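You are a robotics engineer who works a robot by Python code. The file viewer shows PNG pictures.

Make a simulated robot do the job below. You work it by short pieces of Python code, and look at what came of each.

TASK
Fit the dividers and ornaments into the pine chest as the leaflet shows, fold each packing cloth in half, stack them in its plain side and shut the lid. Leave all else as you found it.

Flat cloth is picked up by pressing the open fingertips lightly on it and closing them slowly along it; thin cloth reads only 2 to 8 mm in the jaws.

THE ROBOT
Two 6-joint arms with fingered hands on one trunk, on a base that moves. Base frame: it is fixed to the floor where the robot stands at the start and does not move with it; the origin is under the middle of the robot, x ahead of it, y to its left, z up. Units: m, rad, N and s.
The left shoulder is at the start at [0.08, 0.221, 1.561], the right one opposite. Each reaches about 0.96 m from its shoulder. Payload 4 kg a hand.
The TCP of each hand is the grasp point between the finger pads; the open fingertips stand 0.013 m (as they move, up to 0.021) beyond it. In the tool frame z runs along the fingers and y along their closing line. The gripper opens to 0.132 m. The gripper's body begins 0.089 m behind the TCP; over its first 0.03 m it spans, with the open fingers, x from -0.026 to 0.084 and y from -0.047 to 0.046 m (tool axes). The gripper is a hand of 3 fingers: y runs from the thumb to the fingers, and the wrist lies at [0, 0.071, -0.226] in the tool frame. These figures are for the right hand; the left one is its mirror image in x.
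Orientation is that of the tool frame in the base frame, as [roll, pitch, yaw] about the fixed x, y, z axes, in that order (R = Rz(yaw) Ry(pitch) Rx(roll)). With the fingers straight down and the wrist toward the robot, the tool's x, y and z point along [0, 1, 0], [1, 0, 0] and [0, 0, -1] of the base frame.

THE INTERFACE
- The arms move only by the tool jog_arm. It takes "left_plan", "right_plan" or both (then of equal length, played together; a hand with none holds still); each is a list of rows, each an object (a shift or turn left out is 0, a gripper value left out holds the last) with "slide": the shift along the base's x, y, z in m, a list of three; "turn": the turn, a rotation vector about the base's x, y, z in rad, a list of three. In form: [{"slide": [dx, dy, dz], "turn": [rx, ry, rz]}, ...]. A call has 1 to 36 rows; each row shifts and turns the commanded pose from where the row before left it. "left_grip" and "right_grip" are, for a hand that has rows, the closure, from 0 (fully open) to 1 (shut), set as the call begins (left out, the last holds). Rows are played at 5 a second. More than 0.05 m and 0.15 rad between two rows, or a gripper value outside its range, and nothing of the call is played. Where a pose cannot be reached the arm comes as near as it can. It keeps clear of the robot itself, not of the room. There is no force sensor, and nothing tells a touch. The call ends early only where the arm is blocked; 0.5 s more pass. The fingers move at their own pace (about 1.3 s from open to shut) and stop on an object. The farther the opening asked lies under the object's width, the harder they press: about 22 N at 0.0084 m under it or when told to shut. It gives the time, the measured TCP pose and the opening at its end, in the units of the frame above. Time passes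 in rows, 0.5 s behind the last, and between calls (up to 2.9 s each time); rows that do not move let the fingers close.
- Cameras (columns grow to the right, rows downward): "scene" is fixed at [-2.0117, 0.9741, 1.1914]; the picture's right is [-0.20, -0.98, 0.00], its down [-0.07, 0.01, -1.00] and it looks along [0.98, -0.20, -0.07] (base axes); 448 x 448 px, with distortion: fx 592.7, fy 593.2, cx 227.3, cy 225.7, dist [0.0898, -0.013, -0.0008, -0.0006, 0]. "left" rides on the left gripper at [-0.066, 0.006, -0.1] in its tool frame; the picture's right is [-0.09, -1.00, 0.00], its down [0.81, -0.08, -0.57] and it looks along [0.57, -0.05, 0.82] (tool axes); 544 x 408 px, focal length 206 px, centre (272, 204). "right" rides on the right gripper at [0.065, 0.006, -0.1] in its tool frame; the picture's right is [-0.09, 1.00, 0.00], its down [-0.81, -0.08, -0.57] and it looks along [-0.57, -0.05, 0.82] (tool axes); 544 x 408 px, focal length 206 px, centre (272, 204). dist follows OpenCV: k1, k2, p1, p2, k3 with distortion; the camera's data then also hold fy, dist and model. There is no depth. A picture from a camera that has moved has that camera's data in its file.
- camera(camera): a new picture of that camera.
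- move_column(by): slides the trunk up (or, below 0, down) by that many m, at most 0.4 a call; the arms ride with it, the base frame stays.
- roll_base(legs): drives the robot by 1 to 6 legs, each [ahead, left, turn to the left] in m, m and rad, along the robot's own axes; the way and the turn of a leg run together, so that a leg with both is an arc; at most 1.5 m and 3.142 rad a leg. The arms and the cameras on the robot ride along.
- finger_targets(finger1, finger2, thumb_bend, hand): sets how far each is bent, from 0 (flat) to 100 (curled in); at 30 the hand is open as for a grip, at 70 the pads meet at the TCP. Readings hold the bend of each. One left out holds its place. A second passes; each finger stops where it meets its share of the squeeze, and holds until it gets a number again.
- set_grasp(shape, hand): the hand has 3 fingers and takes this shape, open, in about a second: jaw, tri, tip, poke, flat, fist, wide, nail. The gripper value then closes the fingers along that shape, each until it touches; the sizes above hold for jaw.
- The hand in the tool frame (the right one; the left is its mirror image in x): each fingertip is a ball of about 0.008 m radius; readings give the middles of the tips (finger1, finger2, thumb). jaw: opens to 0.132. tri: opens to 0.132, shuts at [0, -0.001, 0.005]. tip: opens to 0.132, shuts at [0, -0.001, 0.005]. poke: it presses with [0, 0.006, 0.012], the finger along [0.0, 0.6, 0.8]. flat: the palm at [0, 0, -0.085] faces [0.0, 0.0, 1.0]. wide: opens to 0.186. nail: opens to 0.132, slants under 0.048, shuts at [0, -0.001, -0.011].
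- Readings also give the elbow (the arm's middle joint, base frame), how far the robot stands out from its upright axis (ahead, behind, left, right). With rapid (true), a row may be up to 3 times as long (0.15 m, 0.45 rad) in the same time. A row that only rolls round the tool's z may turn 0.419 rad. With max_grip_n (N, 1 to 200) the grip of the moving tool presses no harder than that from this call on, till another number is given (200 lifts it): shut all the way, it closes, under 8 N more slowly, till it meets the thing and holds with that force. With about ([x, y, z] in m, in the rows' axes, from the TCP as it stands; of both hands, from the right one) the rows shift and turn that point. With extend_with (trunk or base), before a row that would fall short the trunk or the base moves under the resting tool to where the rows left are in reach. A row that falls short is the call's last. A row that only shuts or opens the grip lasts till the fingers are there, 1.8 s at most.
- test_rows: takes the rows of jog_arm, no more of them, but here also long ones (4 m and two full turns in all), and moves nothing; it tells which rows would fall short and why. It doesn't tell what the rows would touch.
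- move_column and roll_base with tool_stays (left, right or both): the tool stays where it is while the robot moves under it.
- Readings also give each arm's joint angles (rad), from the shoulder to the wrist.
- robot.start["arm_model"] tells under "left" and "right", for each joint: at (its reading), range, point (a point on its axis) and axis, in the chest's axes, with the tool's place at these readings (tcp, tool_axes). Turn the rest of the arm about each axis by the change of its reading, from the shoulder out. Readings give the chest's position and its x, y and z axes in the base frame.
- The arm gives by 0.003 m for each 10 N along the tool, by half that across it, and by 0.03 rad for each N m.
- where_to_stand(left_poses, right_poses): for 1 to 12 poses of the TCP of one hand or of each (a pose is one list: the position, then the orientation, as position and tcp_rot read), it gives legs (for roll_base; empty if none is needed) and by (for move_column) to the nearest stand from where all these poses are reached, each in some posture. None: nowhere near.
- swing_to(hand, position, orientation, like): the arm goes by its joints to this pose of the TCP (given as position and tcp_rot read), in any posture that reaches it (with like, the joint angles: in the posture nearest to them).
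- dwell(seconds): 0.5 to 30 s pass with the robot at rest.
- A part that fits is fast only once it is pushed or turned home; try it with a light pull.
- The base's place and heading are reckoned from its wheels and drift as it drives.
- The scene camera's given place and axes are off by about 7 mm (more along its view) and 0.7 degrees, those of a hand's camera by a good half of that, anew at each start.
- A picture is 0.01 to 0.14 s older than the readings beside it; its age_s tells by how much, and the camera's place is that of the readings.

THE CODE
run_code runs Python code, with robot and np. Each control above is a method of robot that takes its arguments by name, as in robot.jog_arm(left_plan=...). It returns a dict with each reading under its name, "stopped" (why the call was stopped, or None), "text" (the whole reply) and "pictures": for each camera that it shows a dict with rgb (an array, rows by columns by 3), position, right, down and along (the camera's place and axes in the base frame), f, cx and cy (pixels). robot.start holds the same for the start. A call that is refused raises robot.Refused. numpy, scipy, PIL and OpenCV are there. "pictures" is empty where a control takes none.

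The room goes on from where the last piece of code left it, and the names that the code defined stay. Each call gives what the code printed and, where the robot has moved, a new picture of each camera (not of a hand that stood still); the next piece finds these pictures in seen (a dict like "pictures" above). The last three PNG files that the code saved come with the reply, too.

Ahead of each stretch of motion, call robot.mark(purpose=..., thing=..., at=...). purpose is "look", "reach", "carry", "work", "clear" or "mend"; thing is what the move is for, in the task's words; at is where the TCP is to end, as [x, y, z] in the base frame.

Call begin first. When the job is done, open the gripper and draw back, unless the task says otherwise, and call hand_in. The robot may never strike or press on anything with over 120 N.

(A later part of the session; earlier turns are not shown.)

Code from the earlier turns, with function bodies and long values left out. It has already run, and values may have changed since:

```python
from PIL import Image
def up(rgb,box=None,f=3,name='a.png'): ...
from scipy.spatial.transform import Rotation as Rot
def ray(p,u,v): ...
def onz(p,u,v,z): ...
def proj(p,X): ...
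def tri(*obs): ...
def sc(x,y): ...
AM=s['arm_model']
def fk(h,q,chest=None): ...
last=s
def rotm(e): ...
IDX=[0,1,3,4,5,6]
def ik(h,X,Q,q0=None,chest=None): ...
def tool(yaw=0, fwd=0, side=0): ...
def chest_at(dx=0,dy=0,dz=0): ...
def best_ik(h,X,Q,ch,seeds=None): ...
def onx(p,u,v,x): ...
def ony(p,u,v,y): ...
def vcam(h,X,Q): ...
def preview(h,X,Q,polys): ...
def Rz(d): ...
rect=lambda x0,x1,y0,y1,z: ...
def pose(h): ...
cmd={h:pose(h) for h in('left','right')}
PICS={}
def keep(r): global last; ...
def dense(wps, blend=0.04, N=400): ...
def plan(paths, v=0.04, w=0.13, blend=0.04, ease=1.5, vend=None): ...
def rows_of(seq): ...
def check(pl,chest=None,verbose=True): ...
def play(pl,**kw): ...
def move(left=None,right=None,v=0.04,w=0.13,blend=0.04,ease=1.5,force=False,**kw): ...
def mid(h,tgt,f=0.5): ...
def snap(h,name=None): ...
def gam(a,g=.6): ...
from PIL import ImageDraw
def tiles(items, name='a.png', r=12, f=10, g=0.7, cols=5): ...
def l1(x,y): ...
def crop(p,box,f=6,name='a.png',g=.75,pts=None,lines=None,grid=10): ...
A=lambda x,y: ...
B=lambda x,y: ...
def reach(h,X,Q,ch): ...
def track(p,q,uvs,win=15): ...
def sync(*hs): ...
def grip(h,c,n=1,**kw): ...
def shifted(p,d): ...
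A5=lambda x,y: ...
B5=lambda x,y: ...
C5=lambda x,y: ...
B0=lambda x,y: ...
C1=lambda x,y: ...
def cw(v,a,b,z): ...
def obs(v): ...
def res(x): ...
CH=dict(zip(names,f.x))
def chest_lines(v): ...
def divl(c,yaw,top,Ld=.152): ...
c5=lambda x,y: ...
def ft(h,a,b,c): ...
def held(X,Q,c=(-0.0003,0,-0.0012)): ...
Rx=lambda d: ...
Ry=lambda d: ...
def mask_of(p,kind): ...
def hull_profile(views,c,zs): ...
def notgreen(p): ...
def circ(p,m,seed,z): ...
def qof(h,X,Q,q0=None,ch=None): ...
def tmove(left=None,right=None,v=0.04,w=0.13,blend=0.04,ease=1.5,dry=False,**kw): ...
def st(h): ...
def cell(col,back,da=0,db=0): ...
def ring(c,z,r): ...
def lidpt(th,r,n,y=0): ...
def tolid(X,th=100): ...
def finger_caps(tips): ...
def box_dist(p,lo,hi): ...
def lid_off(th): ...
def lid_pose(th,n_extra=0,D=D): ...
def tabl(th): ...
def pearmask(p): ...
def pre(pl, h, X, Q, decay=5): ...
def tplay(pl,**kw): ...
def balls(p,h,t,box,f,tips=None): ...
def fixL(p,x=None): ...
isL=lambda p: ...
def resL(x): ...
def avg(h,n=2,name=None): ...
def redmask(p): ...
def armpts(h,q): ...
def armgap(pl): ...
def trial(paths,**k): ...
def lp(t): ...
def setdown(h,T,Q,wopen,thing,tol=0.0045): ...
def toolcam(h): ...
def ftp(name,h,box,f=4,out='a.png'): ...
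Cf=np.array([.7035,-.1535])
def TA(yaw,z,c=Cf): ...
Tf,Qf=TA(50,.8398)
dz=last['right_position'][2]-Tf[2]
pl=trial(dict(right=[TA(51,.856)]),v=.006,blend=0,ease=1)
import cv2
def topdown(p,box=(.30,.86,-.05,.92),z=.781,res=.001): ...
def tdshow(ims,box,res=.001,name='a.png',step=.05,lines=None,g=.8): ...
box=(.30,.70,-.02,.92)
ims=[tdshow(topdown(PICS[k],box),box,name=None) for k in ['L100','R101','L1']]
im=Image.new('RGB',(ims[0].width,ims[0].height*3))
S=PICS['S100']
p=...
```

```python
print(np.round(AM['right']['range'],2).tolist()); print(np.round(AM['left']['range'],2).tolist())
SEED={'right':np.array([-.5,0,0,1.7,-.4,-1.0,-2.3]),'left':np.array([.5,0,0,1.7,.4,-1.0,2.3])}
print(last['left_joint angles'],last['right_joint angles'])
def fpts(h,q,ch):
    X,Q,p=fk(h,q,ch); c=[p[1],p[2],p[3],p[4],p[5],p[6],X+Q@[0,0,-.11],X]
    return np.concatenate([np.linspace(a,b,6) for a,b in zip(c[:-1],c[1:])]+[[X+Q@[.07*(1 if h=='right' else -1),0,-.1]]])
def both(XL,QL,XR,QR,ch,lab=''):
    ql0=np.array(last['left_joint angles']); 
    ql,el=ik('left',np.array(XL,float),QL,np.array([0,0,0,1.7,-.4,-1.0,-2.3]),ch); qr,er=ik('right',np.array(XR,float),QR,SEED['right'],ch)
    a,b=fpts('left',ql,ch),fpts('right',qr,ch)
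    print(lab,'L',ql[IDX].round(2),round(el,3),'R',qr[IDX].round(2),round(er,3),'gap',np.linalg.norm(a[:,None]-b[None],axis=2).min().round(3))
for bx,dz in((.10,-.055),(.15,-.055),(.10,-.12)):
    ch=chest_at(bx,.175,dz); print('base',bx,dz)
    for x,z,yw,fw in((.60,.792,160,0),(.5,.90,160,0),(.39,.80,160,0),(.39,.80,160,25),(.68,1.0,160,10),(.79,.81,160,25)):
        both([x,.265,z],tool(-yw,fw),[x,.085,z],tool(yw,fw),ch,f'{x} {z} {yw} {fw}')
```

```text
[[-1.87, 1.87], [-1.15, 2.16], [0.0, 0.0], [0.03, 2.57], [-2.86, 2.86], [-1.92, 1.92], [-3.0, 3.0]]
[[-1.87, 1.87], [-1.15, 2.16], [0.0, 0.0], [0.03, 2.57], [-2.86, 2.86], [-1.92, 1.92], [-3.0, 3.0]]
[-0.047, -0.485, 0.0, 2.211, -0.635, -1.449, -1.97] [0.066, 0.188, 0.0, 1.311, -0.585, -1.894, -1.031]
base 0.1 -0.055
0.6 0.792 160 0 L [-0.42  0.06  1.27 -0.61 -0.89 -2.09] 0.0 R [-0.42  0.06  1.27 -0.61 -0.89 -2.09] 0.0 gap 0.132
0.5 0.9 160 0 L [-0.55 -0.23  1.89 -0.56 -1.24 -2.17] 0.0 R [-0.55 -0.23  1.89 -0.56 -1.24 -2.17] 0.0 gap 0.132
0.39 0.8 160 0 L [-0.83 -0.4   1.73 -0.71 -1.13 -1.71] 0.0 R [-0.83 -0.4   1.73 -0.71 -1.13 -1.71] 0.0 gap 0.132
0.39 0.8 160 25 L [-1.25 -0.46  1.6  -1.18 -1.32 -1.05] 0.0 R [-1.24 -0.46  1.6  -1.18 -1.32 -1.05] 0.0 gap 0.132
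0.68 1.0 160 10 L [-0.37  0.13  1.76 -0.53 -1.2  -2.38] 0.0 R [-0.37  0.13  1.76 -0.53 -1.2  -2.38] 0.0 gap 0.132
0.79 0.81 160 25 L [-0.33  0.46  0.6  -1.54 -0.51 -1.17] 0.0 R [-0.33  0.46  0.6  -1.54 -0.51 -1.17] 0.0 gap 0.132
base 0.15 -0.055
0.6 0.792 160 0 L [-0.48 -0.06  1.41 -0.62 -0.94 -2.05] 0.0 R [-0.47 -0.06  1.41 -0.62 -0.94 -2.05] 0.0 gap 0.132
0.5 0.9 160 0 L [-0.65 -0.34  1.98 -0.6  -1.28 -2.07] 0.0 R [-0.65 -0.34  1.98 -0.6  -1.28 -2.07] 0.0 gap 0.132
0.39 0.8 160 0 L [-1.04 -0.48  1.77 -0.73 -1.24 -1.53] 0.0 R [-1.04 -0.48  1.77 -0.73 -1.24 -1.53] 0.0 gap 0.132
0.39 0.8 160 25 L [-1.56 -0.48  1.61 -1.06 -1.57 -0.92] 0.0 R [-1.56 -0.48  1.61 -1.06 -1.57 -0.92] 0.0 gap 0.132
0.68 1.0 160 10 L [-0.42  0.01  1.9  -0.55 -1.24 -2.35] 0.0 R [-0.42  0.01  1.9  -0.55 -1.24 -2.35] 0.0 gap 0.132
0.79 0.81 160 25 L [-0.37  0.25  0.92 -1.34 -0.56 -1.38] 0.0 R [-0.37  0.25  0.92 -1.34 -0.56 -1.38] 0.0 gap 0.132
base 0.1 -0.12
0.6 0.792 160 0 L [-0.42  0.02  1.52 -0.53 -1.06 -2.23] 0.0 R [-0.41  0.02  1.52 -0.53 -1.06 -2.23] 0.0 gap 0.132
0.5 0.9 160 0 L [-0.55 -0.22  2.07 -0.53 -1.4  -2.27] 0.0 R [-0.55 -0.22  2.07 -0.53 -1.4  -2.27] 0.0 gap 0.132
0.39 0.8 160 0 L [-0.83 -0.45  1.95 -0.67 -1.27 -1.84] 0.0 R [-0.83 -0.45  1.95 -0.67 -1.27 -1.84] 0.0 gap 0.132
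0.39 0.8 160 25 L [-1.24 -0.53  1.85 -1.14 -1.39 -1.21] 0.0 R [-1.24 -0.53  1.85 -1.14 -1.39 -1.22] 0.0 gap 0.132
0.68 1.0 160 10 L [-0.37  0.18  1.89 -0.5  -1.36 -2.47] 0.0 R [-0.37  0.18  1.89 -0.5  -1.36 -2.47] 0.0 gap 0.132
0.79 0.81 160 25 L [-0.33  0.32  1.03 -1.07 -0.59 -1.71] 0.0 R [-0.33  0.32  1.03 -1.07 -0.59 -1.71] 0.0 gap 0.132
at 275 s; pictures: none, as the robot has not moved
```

```python
sync()
ch=chest_at(.234,.166,-.055)
for x,z,yw,fw in((.59,.792,172,0),(.5,.90,172,0),(.39,.80,172,0),(.39,.80,172,15)):
    both([x,.265,z],tool(-yw,fw),[x,.085,z],tool(yw,fw),ch,f'{x} {z} {yw} {fw}')
XL,QL=pose('left'); XR,QR=pose('right')
YW=172
P=dict(left=[(XL+[0,-.02,0],tool(-120)),([.58,.33,.92],tool(-150)),([.59,.265,.85],tool(-YW)),([.59,.265,.793],tool(-YW)),([.5,.265,.89],tool(-YW)),([.39,.265,.80],tool(-YW))],
       right=[TA(62,.91),([.64,0,.92],tool(120)),([.59,.085,.85],tool(YW)),([.59,.085,.793],tool(YW)),([.5,.085,.89],tool(YW)),([.39,.085,.80],tool(YW))])
pl=trial(P,v=.048,w=.145,blend=.02)
if pl: print(len(pl['left']),armgap(pl))
```

```text
0.59 0.792 172 0 L [-0.57 -0.31  1.64 -0.59 -0.85 -2.14] 0.0 R [-0.63 -0.29  1.62 -0.61 -0.89 -2.08] 0.0 gap 0.16
0.5 0.9 172 0 L [-0.86 -0.56  2.12 -0.61 -1.2  -2.03] 0.0 R [-0.92 -0.52  2.1  -0.63 -1.25 -1.98] 0.0 gap 0.16
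0.39 0.8 172 0 L [-1.54 -0.59  1.83 -0.7  -1.38 -1.27] 0.0 R [-1.54 -0.55  1.81 -0.7  -1.4  -1.29] 0.0 gap 0.16
0.39 0.8 172 15 L [-1.87 -0.54  1.73 -0.83 -1.65 -0.98] 0.009 R [-1.87 -0.5   1.71 -0.84 -1.66 -1.  ] 0.005 gap 0.155
left 23 rows, worst ik 0.0 min [-1.53 -0.61  1.72 -0.72 -1.45 -2.24] max [-0.05 -0.34  2.2  -0.53 -0.91 -1.28]
right 23 rows, worst ik 0.0012 min [-1.53 -0.57  1.29 -0.71 -1.92 -2.18] max [ 0.07  0.2   2.01 -0.56 -0.94 -1.03]
in reach
24 0.16
at 275 s; pictures: scene
```

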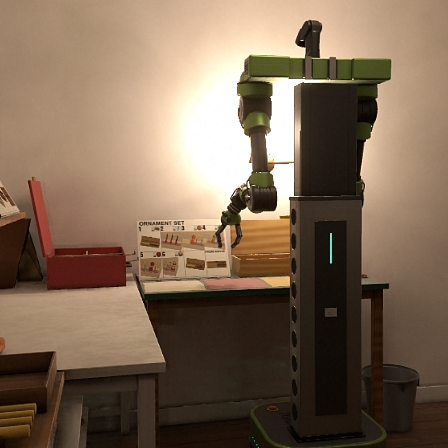

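```python
OPW=.034; GO=1-OPW/.1318
robot.mark(purpose='reach',thing='yellow packing cloth',at=[.592,.08,.794])
P=dict(left=[(XL+[0,-.015,0],tool(-120)),([.58,.33,.92],tool(-150)),([.592,.268,.85],tool(-YW))],
       right=[TA(64,.91),([.635,0,.915],tool(120)),([.592,.08,.85],tool(YW))])
pl=trial(P,v=[.025,.045,.04],w=.14,blend=.02); print(armgap(pl)); print(np.array([x for x,q in pl['right']]).round(3))
play(pl,left_grip=GO)
pL=avg('left',2,'L120'); pR=avg('right',2,'R120')
box=(.40,.68,.0,.36)
ims=[tdshow(topdown(p,box,res=.0005),box,res=.0005,name=None,step=.02) for p in (pL,pR)]
im=Image.new('RGB',(ims[0].width,ims[0].height*2))
for i,t in enumerate(ims): im.paste(t,(0,t.height*i))
im.save('a.png')
```

```text
left 18 rows, worst ik 0.0 min [-0.56 -0.48  1.84 -0.64 -1.45 -2.27] max [-0.05 -0.35  2.2  -0.52 -0.99 -1.97]
right 18 rows, worst ik 0.0 min [-0.6  -0.33  1.29 -0.71 -1.91 -2.22] max [ 0.07  0.2   1.9  -0.54 -1.01 -1.03]
in reach
0.168
[[ 0.717 -0.138  0.855]
 [ 0.717 -0.138  0.863]
 [ 0.715 -0.136  0.885]
 [ 0.71  -0.13   0.906]
 [ 0.702 -0.115  0.911]
 [ 0.691 -0.097  0.911]
 [ 0.681 -0.079  0.912]
 [ 0.67  -0.061  0.913]
 [ 0.66  -0.043  0.913]
 [ 0.649 -0.025  0.914]
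 [ 0.639 -0.007  0.914]
 [ 0.631  0.007  0.908]
 [ 0.625  0.019  0.899]
 [ 0.618  0.031  0.89 ]
 [ 0.612  0.042  0.881]
 [ 0.606  0.054  0.871]
 [ 0.6    0.066  0.862]
 [ 0.594  0.076  0.853]
 [ 0.592  0.08   0.85 ]]
left at [0.5901 0.2674 0.8506] err mm [-1.9 -0.6  0.6] rot err [-0.002 -0.002  0.003] w 0.0331
right at [0.5961 0.0786 0.8658] err mm [ 4.1 -1.4 15.8] rot err [-0.012 -0.083 -0.006] w 0.0607
at 279 s; pictures: scene, right, left, a.png
```

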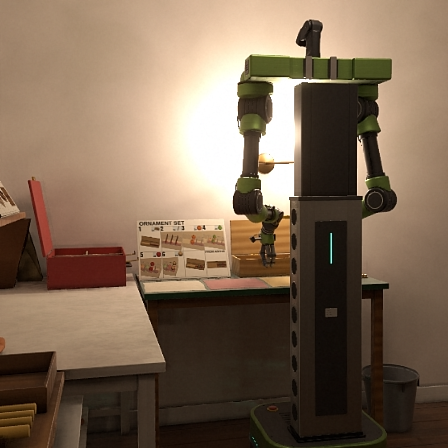

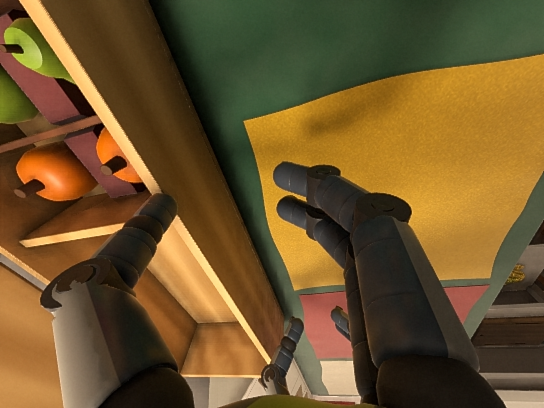

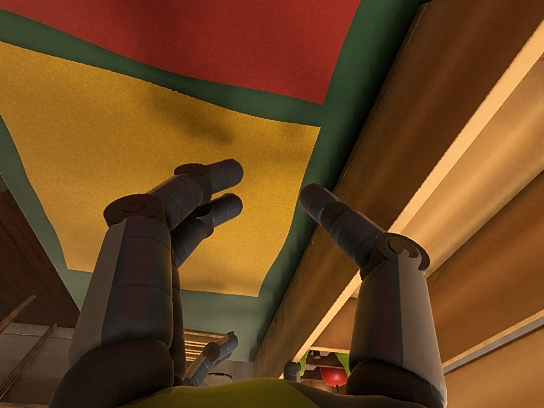

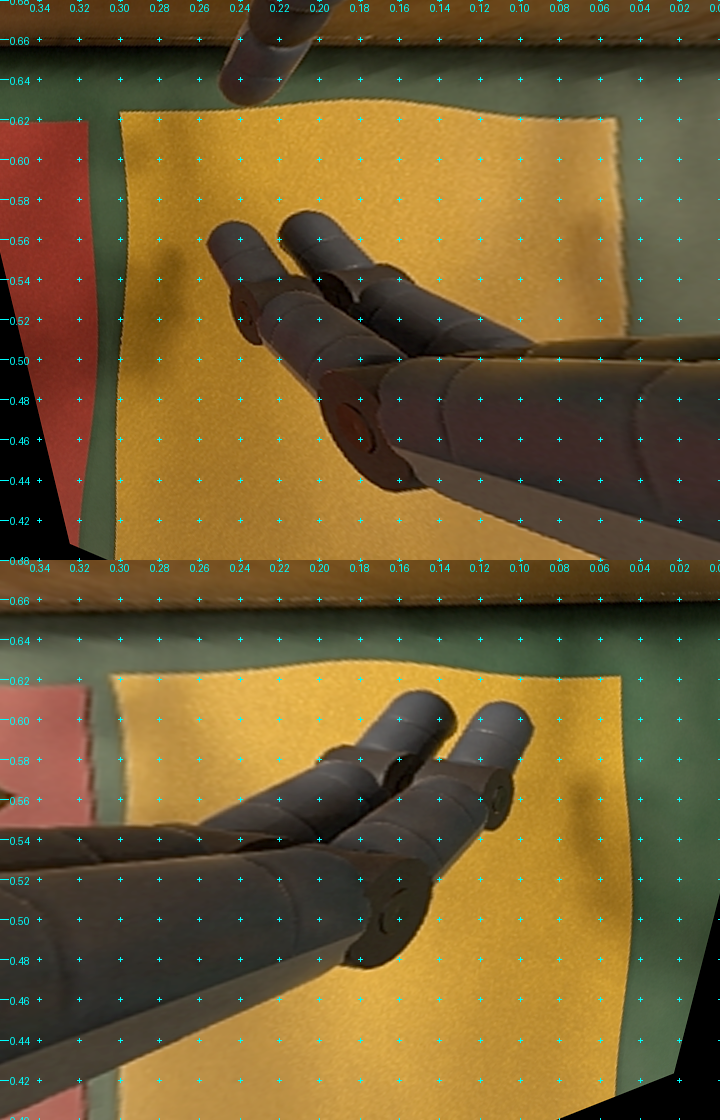

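```python
robot.mark(purpose='mend',thing='yellow packing cloth',at=[.588,.08,.885])
r=keep(robot.jog_arm(right_plan=[{'slide':[0,0,.012]},{'slide':[-.002,0,.015]},{'slide':[-.003,0,.008]}]))
st('right'); X,Q=pose('right'); print(Rot.from_matrix(Q@tool(YW).T).as_rotvec().round(3))
p=avg('right',2,'R121')
crop(p,(0,0,300,408),2.6,'a.png',lines=chest_lines(CH),grid=50)
```

```text
right width 0.055 [[0.0113, 0.0086, 0.0056], [-0.0117, 0.0099, 0.0049], [-0.0001, -0.0597, 0.0017]] [69.0, 69.0, 44.0] [0.5866, 0.0799, 0.8857] t 280.3
[-0.    -0.002  0.007]
at 280 s; pictures: scene, right, a.png
```

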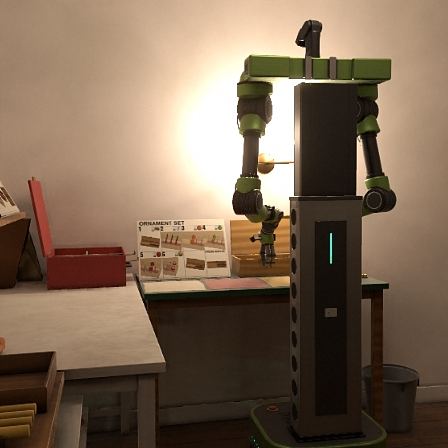

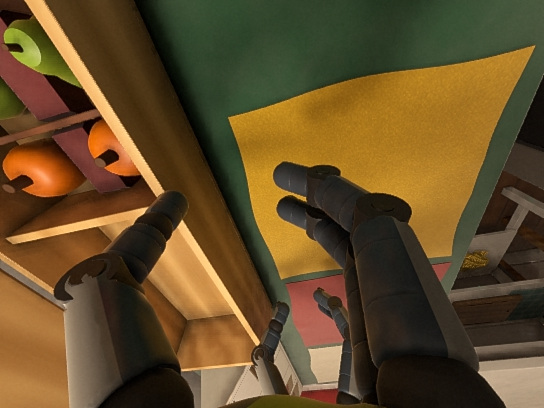

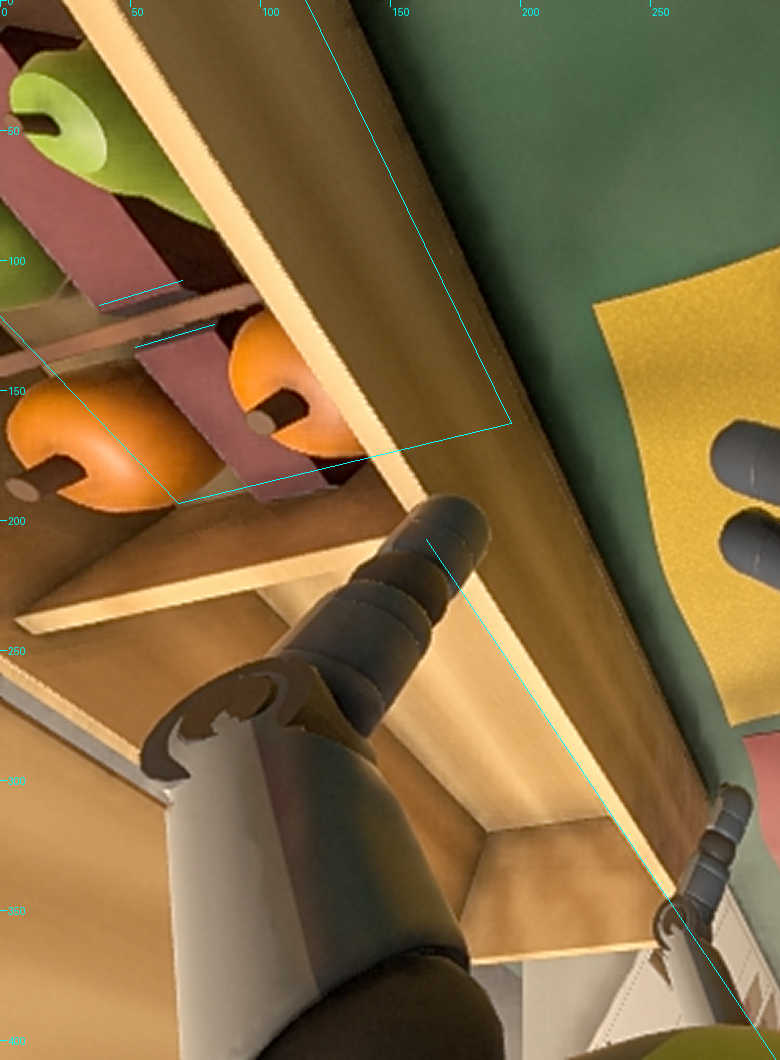

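```python
cmd['right']=(np.array([.587,.08,.885]),tool(YW))
robot.mark(purpose='reach',thing='yellow packing cloth',at=[.589,.08,.793])
QL,QR=tool(-YW),tool(YW)
P=dict(left=[([.592,.268,.84],QL),([.593,.268,.805],QL),([.593,.268,.7945],QL)],
       right=[([.587,.08,.87],QR),([.589,.08,.805],QR),([.589,.08,.7945],QR)])
pl=trial(P,v=[.008,.025,.006],blend=0,ease=1)
play(pl,right_grip=GO); st('left'); st('right')
pL=avg('left',2,'L122'); pR=avg('right',2,'R122')
im=Image.new('RGB',(1000,1000))
im.paste(crop(pL,(172,140,372,240),5,None),(0,0)); im.paste(crop(pR,(172,140,372,240),5,None),(0,500)); im.save('a.png')
```

```text
left 8 rows, worst ik 0.0 min [-0.56 -0.35  1.64 -0.58 -0.99 -2.27] max [-0.55 -0.31  1.84 -0.51 -0.85 -2.17]
right 8 rows, worst ik 0.0 min [-0.61 -0.35  1.63 -0.6  -1.1  -2.27] max [-0.61 -0.3   1.94 -0.51 -0.88 -2.11]
in reach
left at [0.5932 0.2678 0.7957] err mm [ 0.2 -0.2  1.2] rot err [ 0.001 -0.004  0.002] w 0.0333
right at [0.5888 0.0804 0.7953] err mm [-0.2  0.4  0.8] rot err [0.    0.    0.007] w 0.034
left width 0.0333 [[-0.0119, 0.0253, 0.0047], [0.012, 0.0251, 0.0052], [0.0004, -0.0258, 0.0036]] [60.0, 60.0, 60.0] [0.5932, 0.2678, 0.7957] t 282.4
right width 0.034 [[0.0125, 0.0246, 0.005], [-0.0121, 0.0242, 0.0045], [-0.0004, -0.0253, 0.0044]] [60.0, 60.0, 60.0] [0.5888, 0.0804, 0.7953] t 282.4
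at 282 s; pictures: scene, right, left, a.png
```

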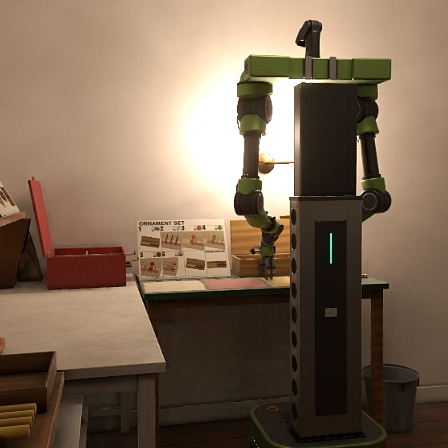

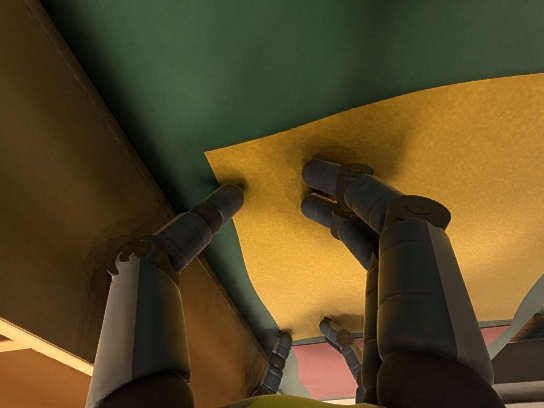

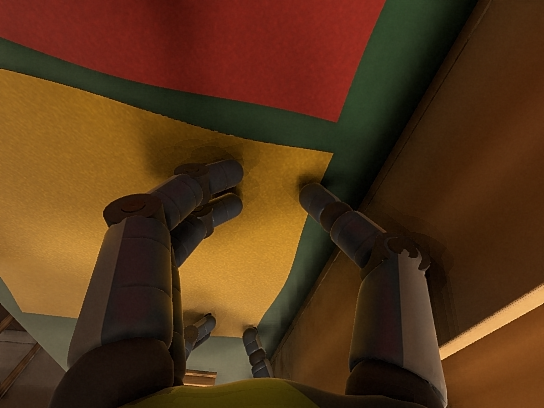

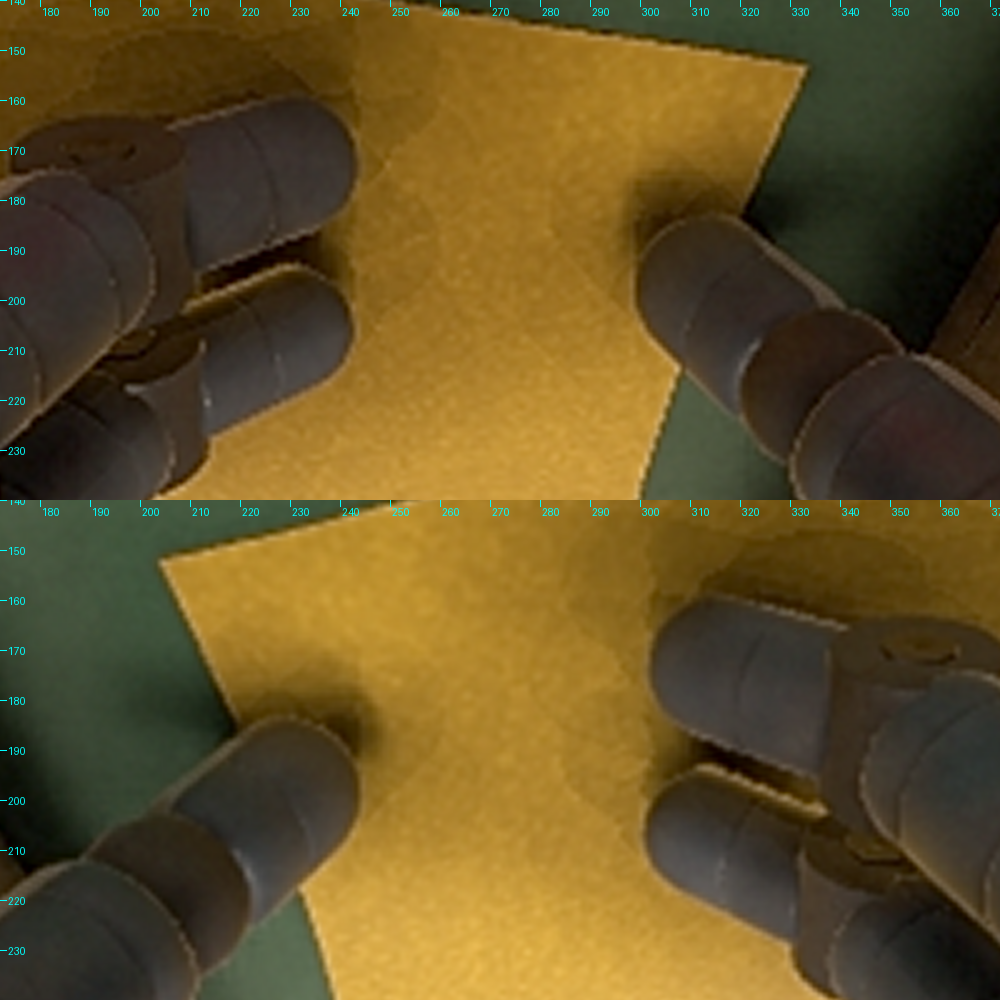

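```python
def corner(p,u,v,r=4):
    g=cv2.cvtColor(np.asarray(p['rgb']).astype(np.uint8),cv2.COLOR_RGB2GRAY)
    c=cv2.cornerSubPix(g,np.array([[[u-.5,v-.5]]],np.float32),(r,r),(-1,-1),(3,40,.01))[0,0]+.5
    return (p,float(c[0]),float(c[1]))
a=corner(PICS['L122'],333.5,153); b=corner(PICS['L120'],320.5,126.5); print(a[1:],b[1:],tri(a,b))
a=corner(PICS['R122'],204,152.3); b=corner(PICS['R121'],228,117); print(a[1:],b[1:],tri(a,b))
robot.mark(purpose='work',thing='yellow packing cloth',at=[.589,.08,.792])
move(left=[([.593,.268,.7915],QL)],right=[([.589,.08,.7915],QR)],v=.002,blend=0,ease=.5); st('left'); st('right')
```

```text
(333.4985656738281, 153.6024627685547) (320.9188537597656, 127.18145751953125) (array([0.6205, 0.3023, 0.7933]), [[0.9, -0.5], [-0.6, 0.4]])
(203.79220581054688, 152.2728729248047) (227.9666748046875, 117.65507507324219) (array([0.6228, 0.0499, 0.7794]), [[-0.1, -0.1], [0.1, 0.0]])
left 3 rows, worst ik 0.0 min [-0.55 -0.31  1.63 -0.58 -0.85 -2.17] max [-0.55 -0.3   1.64 -0.58 -0.84 -2.16]
right 3 rows, worst ik 0.0 min [-0.61 -0.29  1.62 -0.6  -0.88 -2.11] max [-0.61 -0.29  1.63 -0.6  -0.88 -2.11]
left at [0.5917 0.2675 0.7941] err mm [-1.3 -0.5  2.6] rot err [ 0.    -0.     0.003] w 0.0323
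right at [0.5889 0.0804 0.7949] err mm [-0.1  0.4  3.4] rot err [-0.002  0.002  0.008] w 0.0343
left width 0.0323 [[-0.0114, 0.0218, 0.0036], [0.0113, 0.0207, 0.0037], [0.0007, -0.0218, 0.003]] [62.0, 62.0, 61.0] [0.5917, 0.2675, 0.7941] t 283.6
right width 0.0343 [[0.0125, 0.0246, 0.005], [-0.0119, 0.025, 0.0047], [-0.0004, -0.0253, 0.0044]] [60.0, 60.0, 60.0] [0.5889, 0.0804, 0.7949] t 283.6
at 284 s; pictures: scene
```

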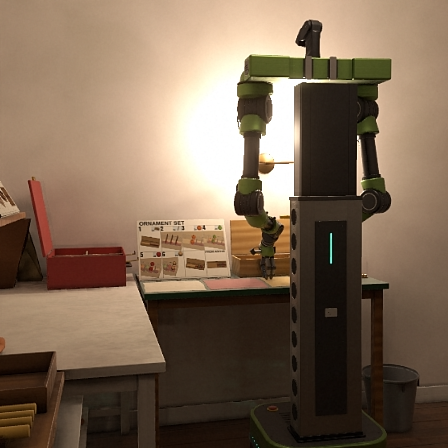

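```python
r=keep(robot.jog_arm(left_plan=[{'slide':[0,0,.001]},{},{},{}],right_plan=[{'slide':[0,0,.001]},{},{},{}],left_grip=1.0,right_grip=1.0,max_grip_n=7))
for h in('left','right'): cmd[h]=(cmd[h][0]+[0,0,.001],cmd[h][1]); st(h)
def tipsview(nm,box=(172,140,372,240)):
    pL=avg('left',2,'L'+nm); pR=avg('right',2,'R'+nm); f=1000/(box[2]-box[0]); H=int((box[3]-box[1])*f)
    im=Image.new('RGB',(1000,2*H)); im.paste(crop(pL,box,f,None),(0,0)); im.paste(crop(pR,box,f,None),(0,H)); im.save('a.png')
tipsview('123')
```

```text
left width 0.0193 [[-0.0115, 0.0155, 0.0036], [0.0119, 0.0122, 0.0041], [0.0002, -0.0136, 0.0019]] [67.0, 68.0, 64.0] [0.5923, 0.2669, 0.7943] t 285.1
right width 0.013 [[0.012, 0.0229, 0.0047], [-0.0122, 0.0209, 0.0055], [0.0001, -0.0098, 0.0036]] [61.0, 62.0, 70.0] [0.5898, 0.081, 0.7955] t 285.1
at 286 s; pictures: scene, right, left, a.png
```

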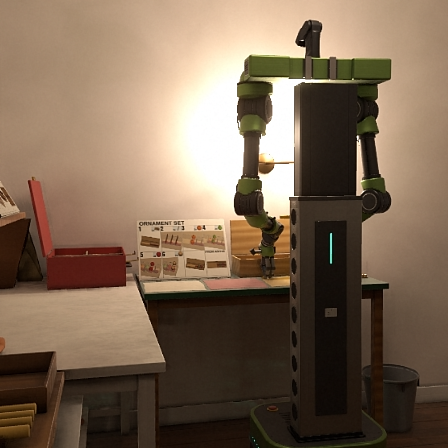

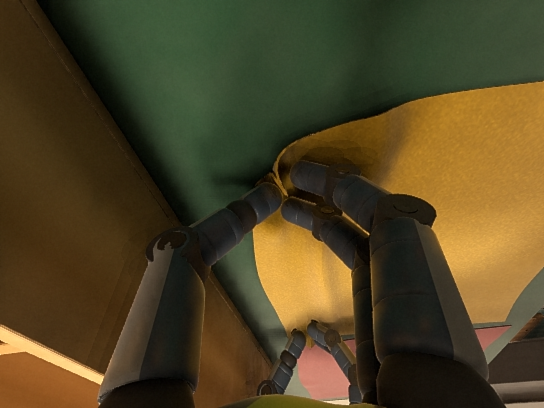

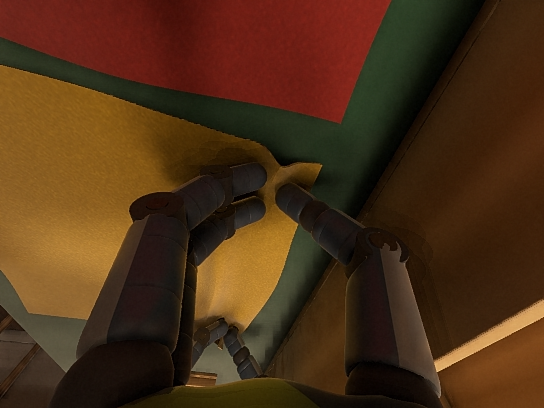

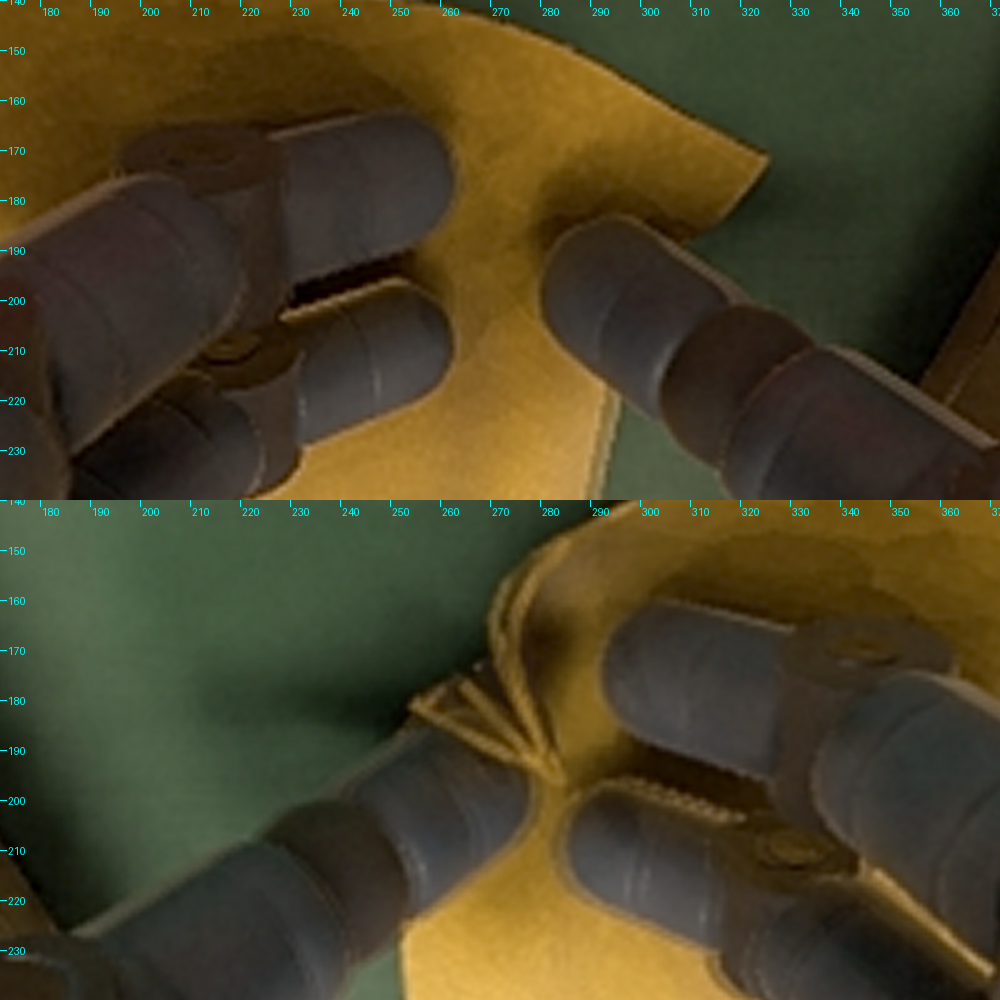

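```python
r=keep(robot.jog_arm(left_plan=[{}],right_plan=[{}],left_grip=1.0,right_grip=1.0,max_grip_n=15))
for h in('left','right'): st(h)
tipsview('124')
```

```text
left width 0.003 [[-0.0115, 0.0044, 0.0036], [0.0116, 0.0024, 0.0016], [0.0002, -0.0042, 0.0012]] [71.0, 73.0, 77.0] [0.5919, 0.2673, 0.7936] t 287.5
right width 0.0034 [[0.0124, 0.0132, 0.0036], [-0.012, 0.0077, 0.0037], [-0.0005, 0.0013, -0.0002]] [68.0, 71.0, 73.0] [0.5888, 0.0804, 0.7938] t 287.5
at 288 s; pictures: scene, right, left, a.png
```

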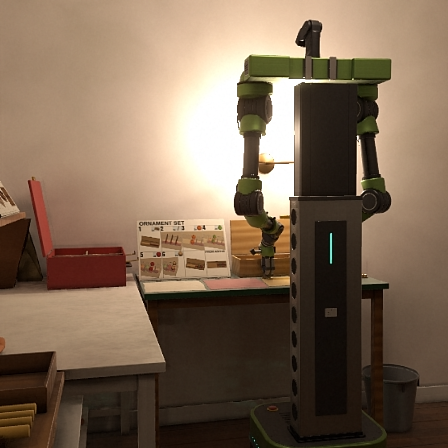

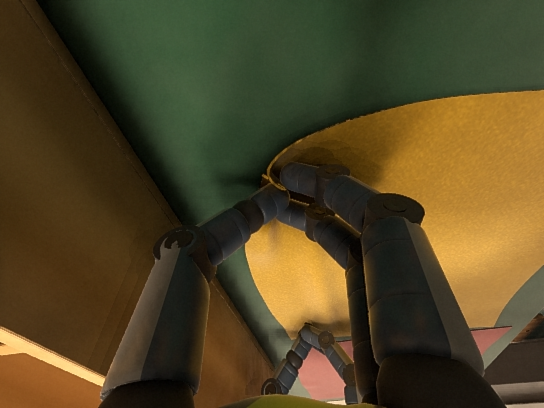

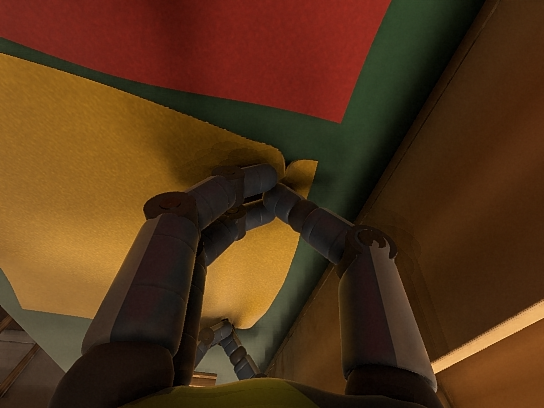

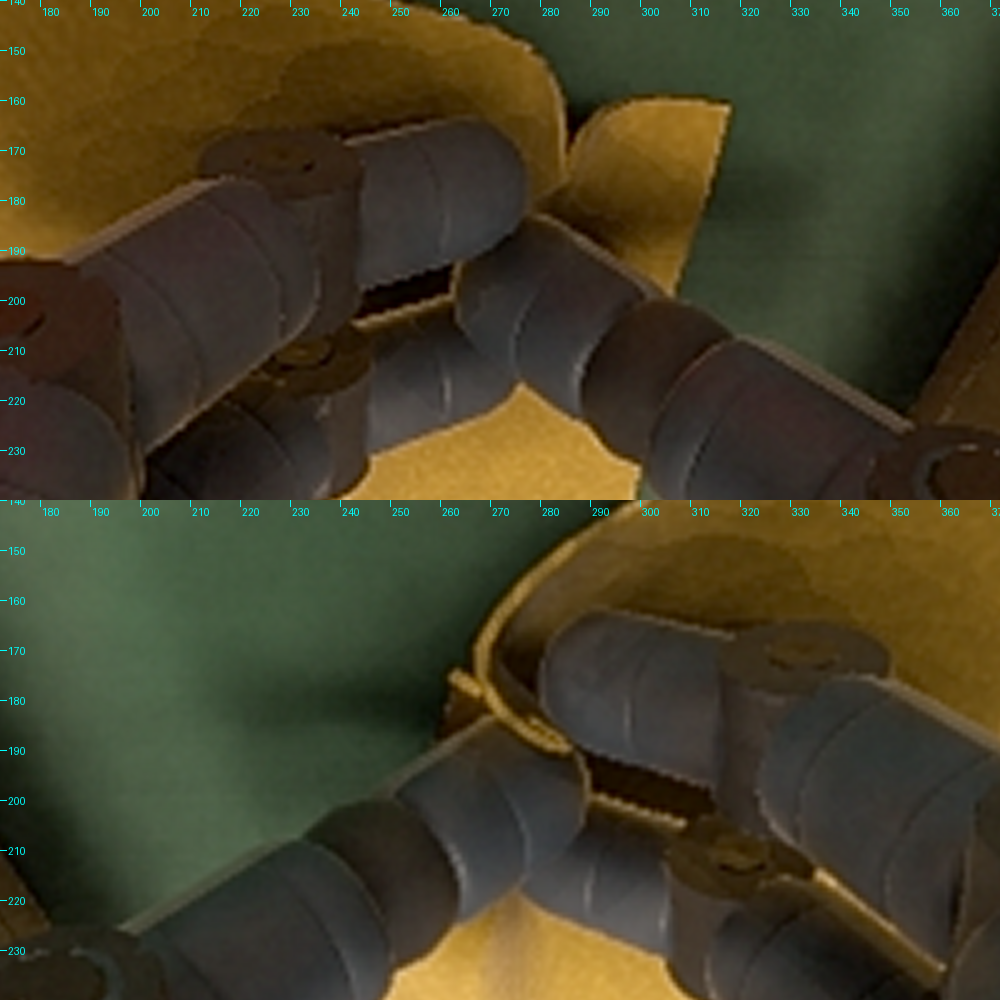

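```python
robot.mark(purpose='work',thing='yellow packing cloth',at=[.39,.08,.805])
move(left=[([.586,.268,.825],QL)],right=[([.583,.08,.825],QR)],v=.012,blend=0,ease=1); st('left'); st('right')
tipsview('125',(147,120,397,245))
```

```text
left 4 rows, worst ik 0.0 min [-0.57 -0.34  1.63 -0.58 -0.93 -2.21] max [-0.55 -0.3   1.76 -0.55 -0.85 -2.17]
right 4 rows, worst ik 0.0 min [-0.62 -0.33  1.62 -0.6  -0.96 -2.16] max [-0.61 -0.29  1.75 -0.57 -0.88 -2.11]
left at [0.5852 0.2678 0.8252] err mm [-0.8 -0.2  0.2] rot err [ 0.    -0.002  0.003] w 0.0006
right at [0.5829 0.0804 0.8256] err mm [-0.1  0.4  0.6] rot err [-0.    -0.002  0.007] w 0.0032
left width 0.0006 [[-0.0122, 0.0036, 0.0035], [0.0125, 0.0027, 0.0026], [0.0, -0.002, 0.0005]] [72.0, 73.0, 76.0] [0.5852, 0.2678, 0.8252] t 288.8
right width 0.0032 [[0.0125, 0.0125, 0.0034], [-0.0114, 0.0072, 0.0028], [-0.0005, 0.0013, -0.0002]] [68.0, 71.0, 74.0] [0.5829, 0.0804, 0.8256] t 288.8
at 289 s; pictures: scene, right, left, a.png
```

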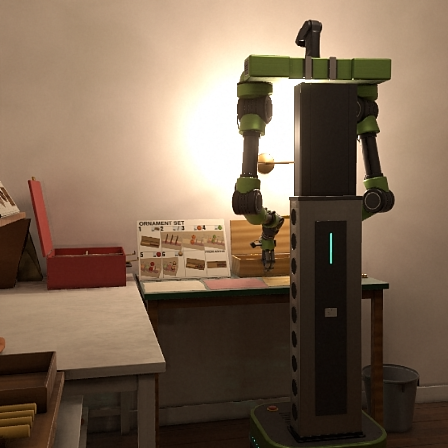

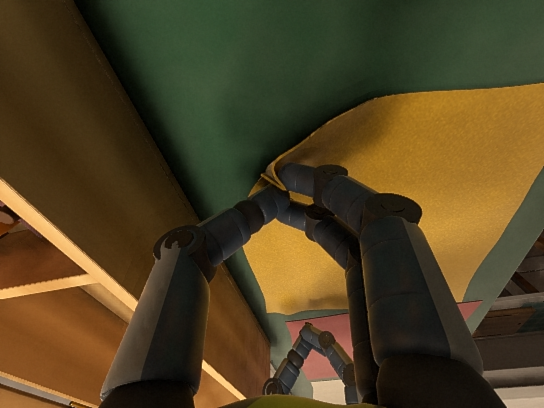

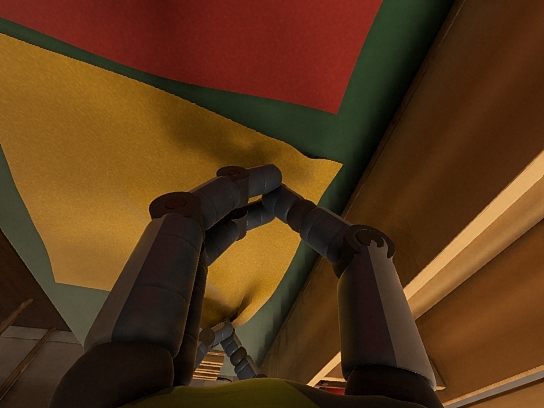

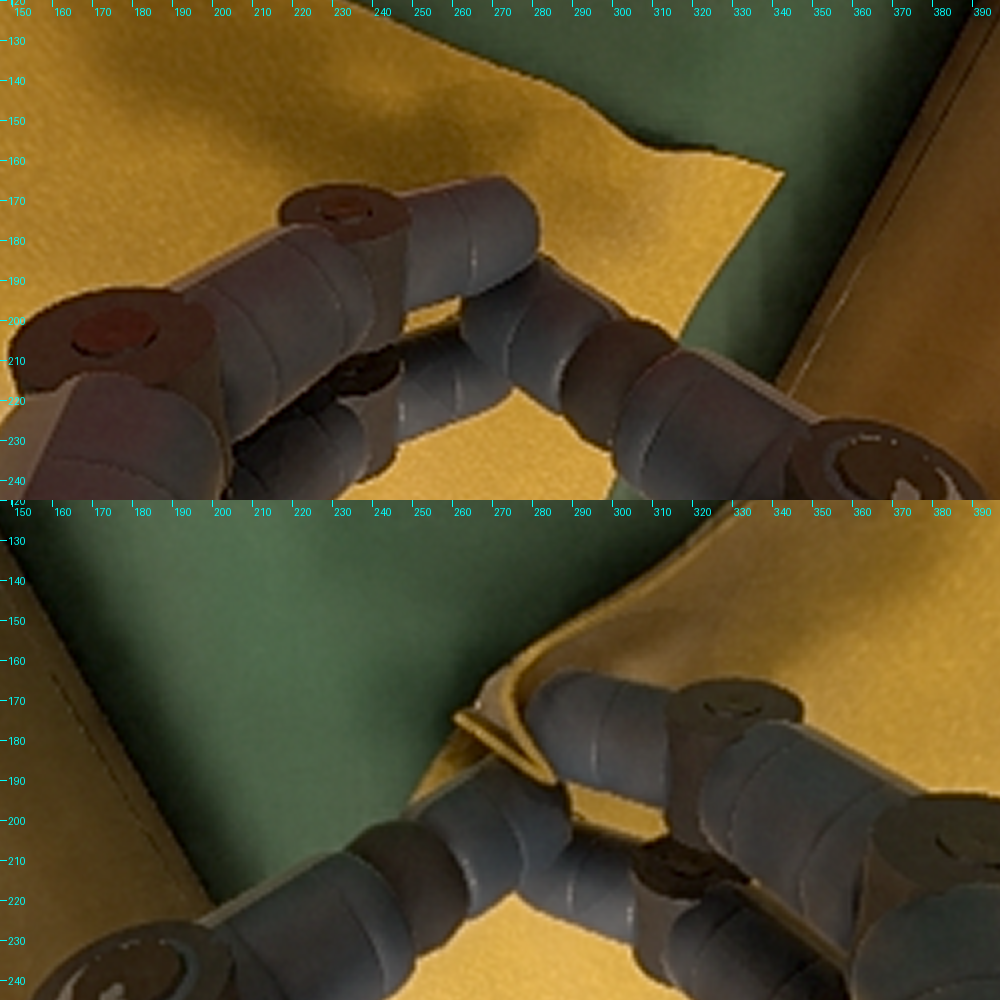

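```python
box=(.50,.68,.16,.36)
tdshow(topdown(PICS['L125'],box,res=.00025),box,res=.00025,name='a.png',step=.01)
```

```text
at 289 s; pictures: a.png
```

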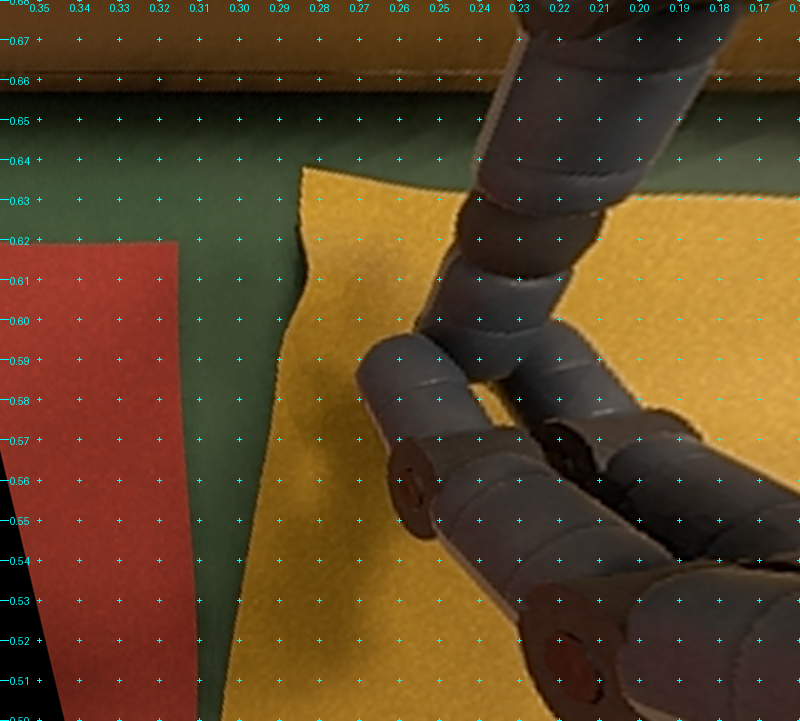

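```python
robot.mark(purpose='mend',thing='yellow packing cloth',at=[.593,.257,.793])
QL=tool(-YW,-2)
move(left=[([.593,.257,.803],QL),([.593,.257,.7925],QL)],v=[.008,.005],blend=0,ease=1,left_grip=1-.046/.1318); st('left')
r=keep(robot.jog_arm(left_plan=[{}]*4,left_grip=1.0,max_grip_n=7)); st('left')
p=avg('left',1,'L126'); crop(p,(172,140,372,240),5,'b.png')
r=keep(robot.jog_arm(left_plan=[{}],left_grip=1.0,max_grip_n=15)); st('left')
tipsview('127')
```

```text
left 7 rows, worst ik 0.0 min [-0.57 -0.35  1.62 -0.55 -0.93 -2.21] max [-0.57 -0.27  1.76 -0.54 -0.89 -2.18]
left at [0.5919 0.2575 0.7951] err mm [-1.1  0.5  2.6] rot err [ 0.001 -0.015  0.003] w 0.0454
left width 0.0454 [[-0.0123, 0.031, 0.0047], [0.012, 0.0314, 0.005], [-0.0004, -0.0301, 0.0035]] [56.0, 56.0, 56.0] [0.5919, 0.2575, 0.7951] t 291.5
left width 0.0255 [[-0.0122, 0.015, 0.0051], [0.0118, 0.0126, 0.0049], [-0.0001, -0.0268, 0.004]] [66.0, 67.0, 58.0] [0.5937, 0.2572, 0.7953] t 293.1
left width 0.0081 [[-0.0112, -0.0018, 0.0029], [0.0119, -0.0057, 0.0035], [0.0004, -0.0194, 0.0015]] [74.0, 75.0, 62.0] [0.5944, 0.2565, 0.7942] t 294.4
at 295 s; pictures: scene, left, b.png, a.png
```

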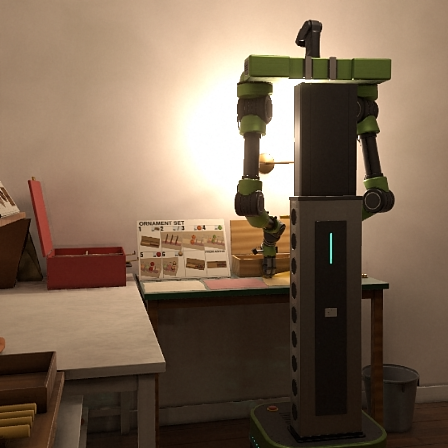

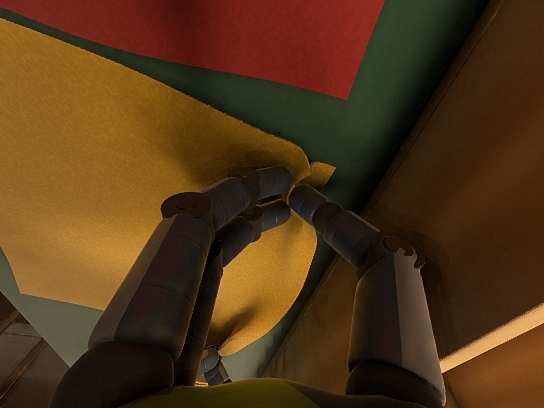

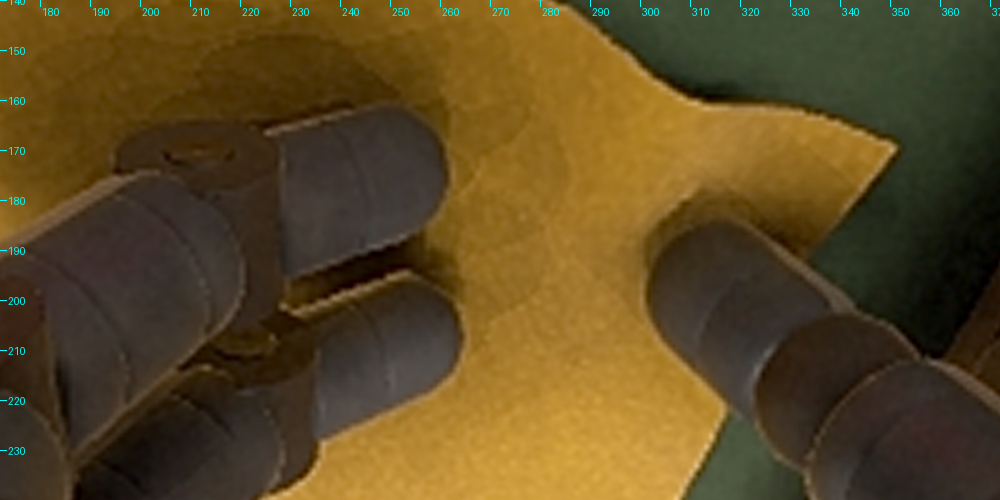

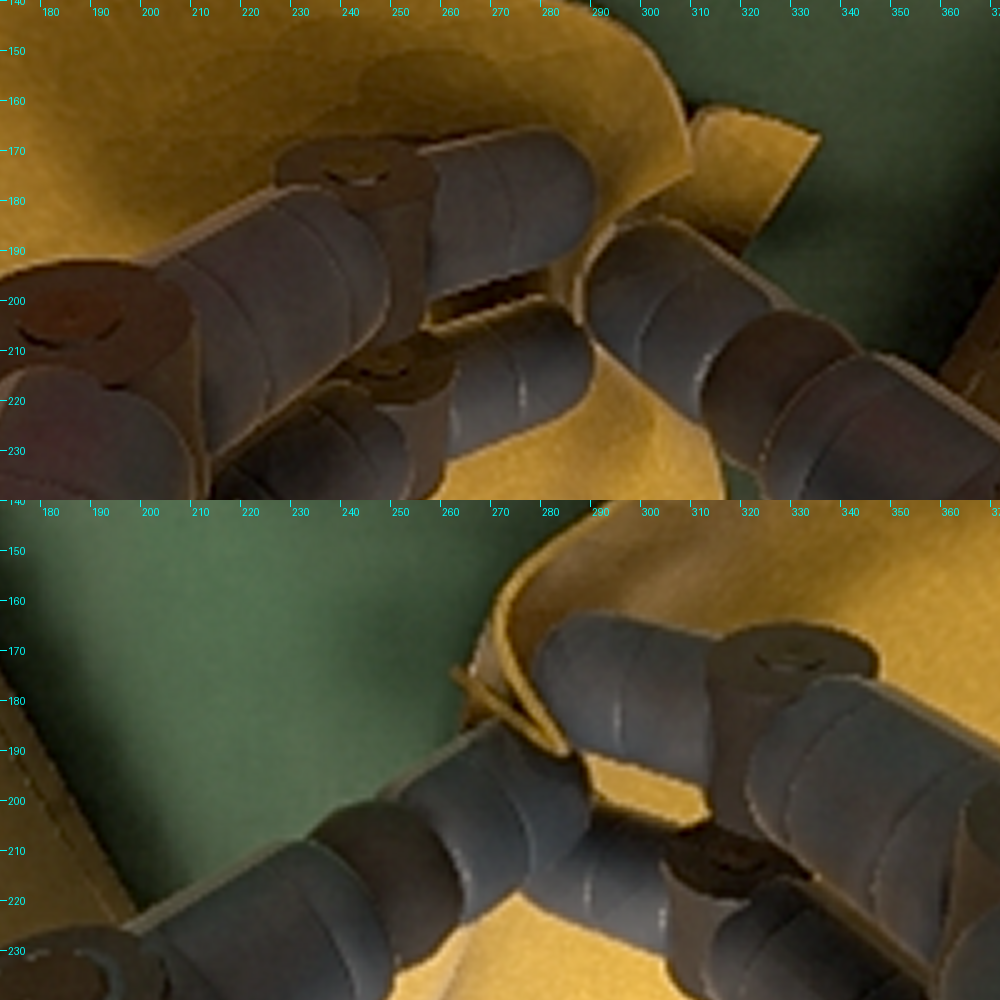

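```python
robot.mark(purpose='work',thing='yellow packing cloth',at=[.39,.257,.805])
pl=plan(dict(left=[([.590,.257,.825],tool(-YW))]),v=.011,blend=0,ease=1)
pl['left']=[pl['left'][0]]*3+pl['left'][1:]
play(pl); st('left'); st('right')
tipsview('128',(147,120,397,245))
```

```text
left at [0.5892 0.2566 0.8253] err mm [-0.8 -0.4  0.3] rot err [-0.002 -0.002  0.003] w 0.0073
left width 0.0073 [[-0.0119, -0.0031, 0.0024], [0.0119, -0.0057, 0.0035], [0.0004, -0.0194, 0.0015]] [75.0, 75.0, 62.0] [0.5892, 0.2566, 0.8253] t 296.4
right width 0.003 [[0.0125, 0.0125, 0.0034], [-0.0114, 0.0072, 0.0028], [-0.0005, 0.0013, -0.0002]] [68.0, 71.0, 74.0] [0.5828, 0.0802, 0.8256] t 296.4
at 296 s; pictures: scene, left, a.png
```

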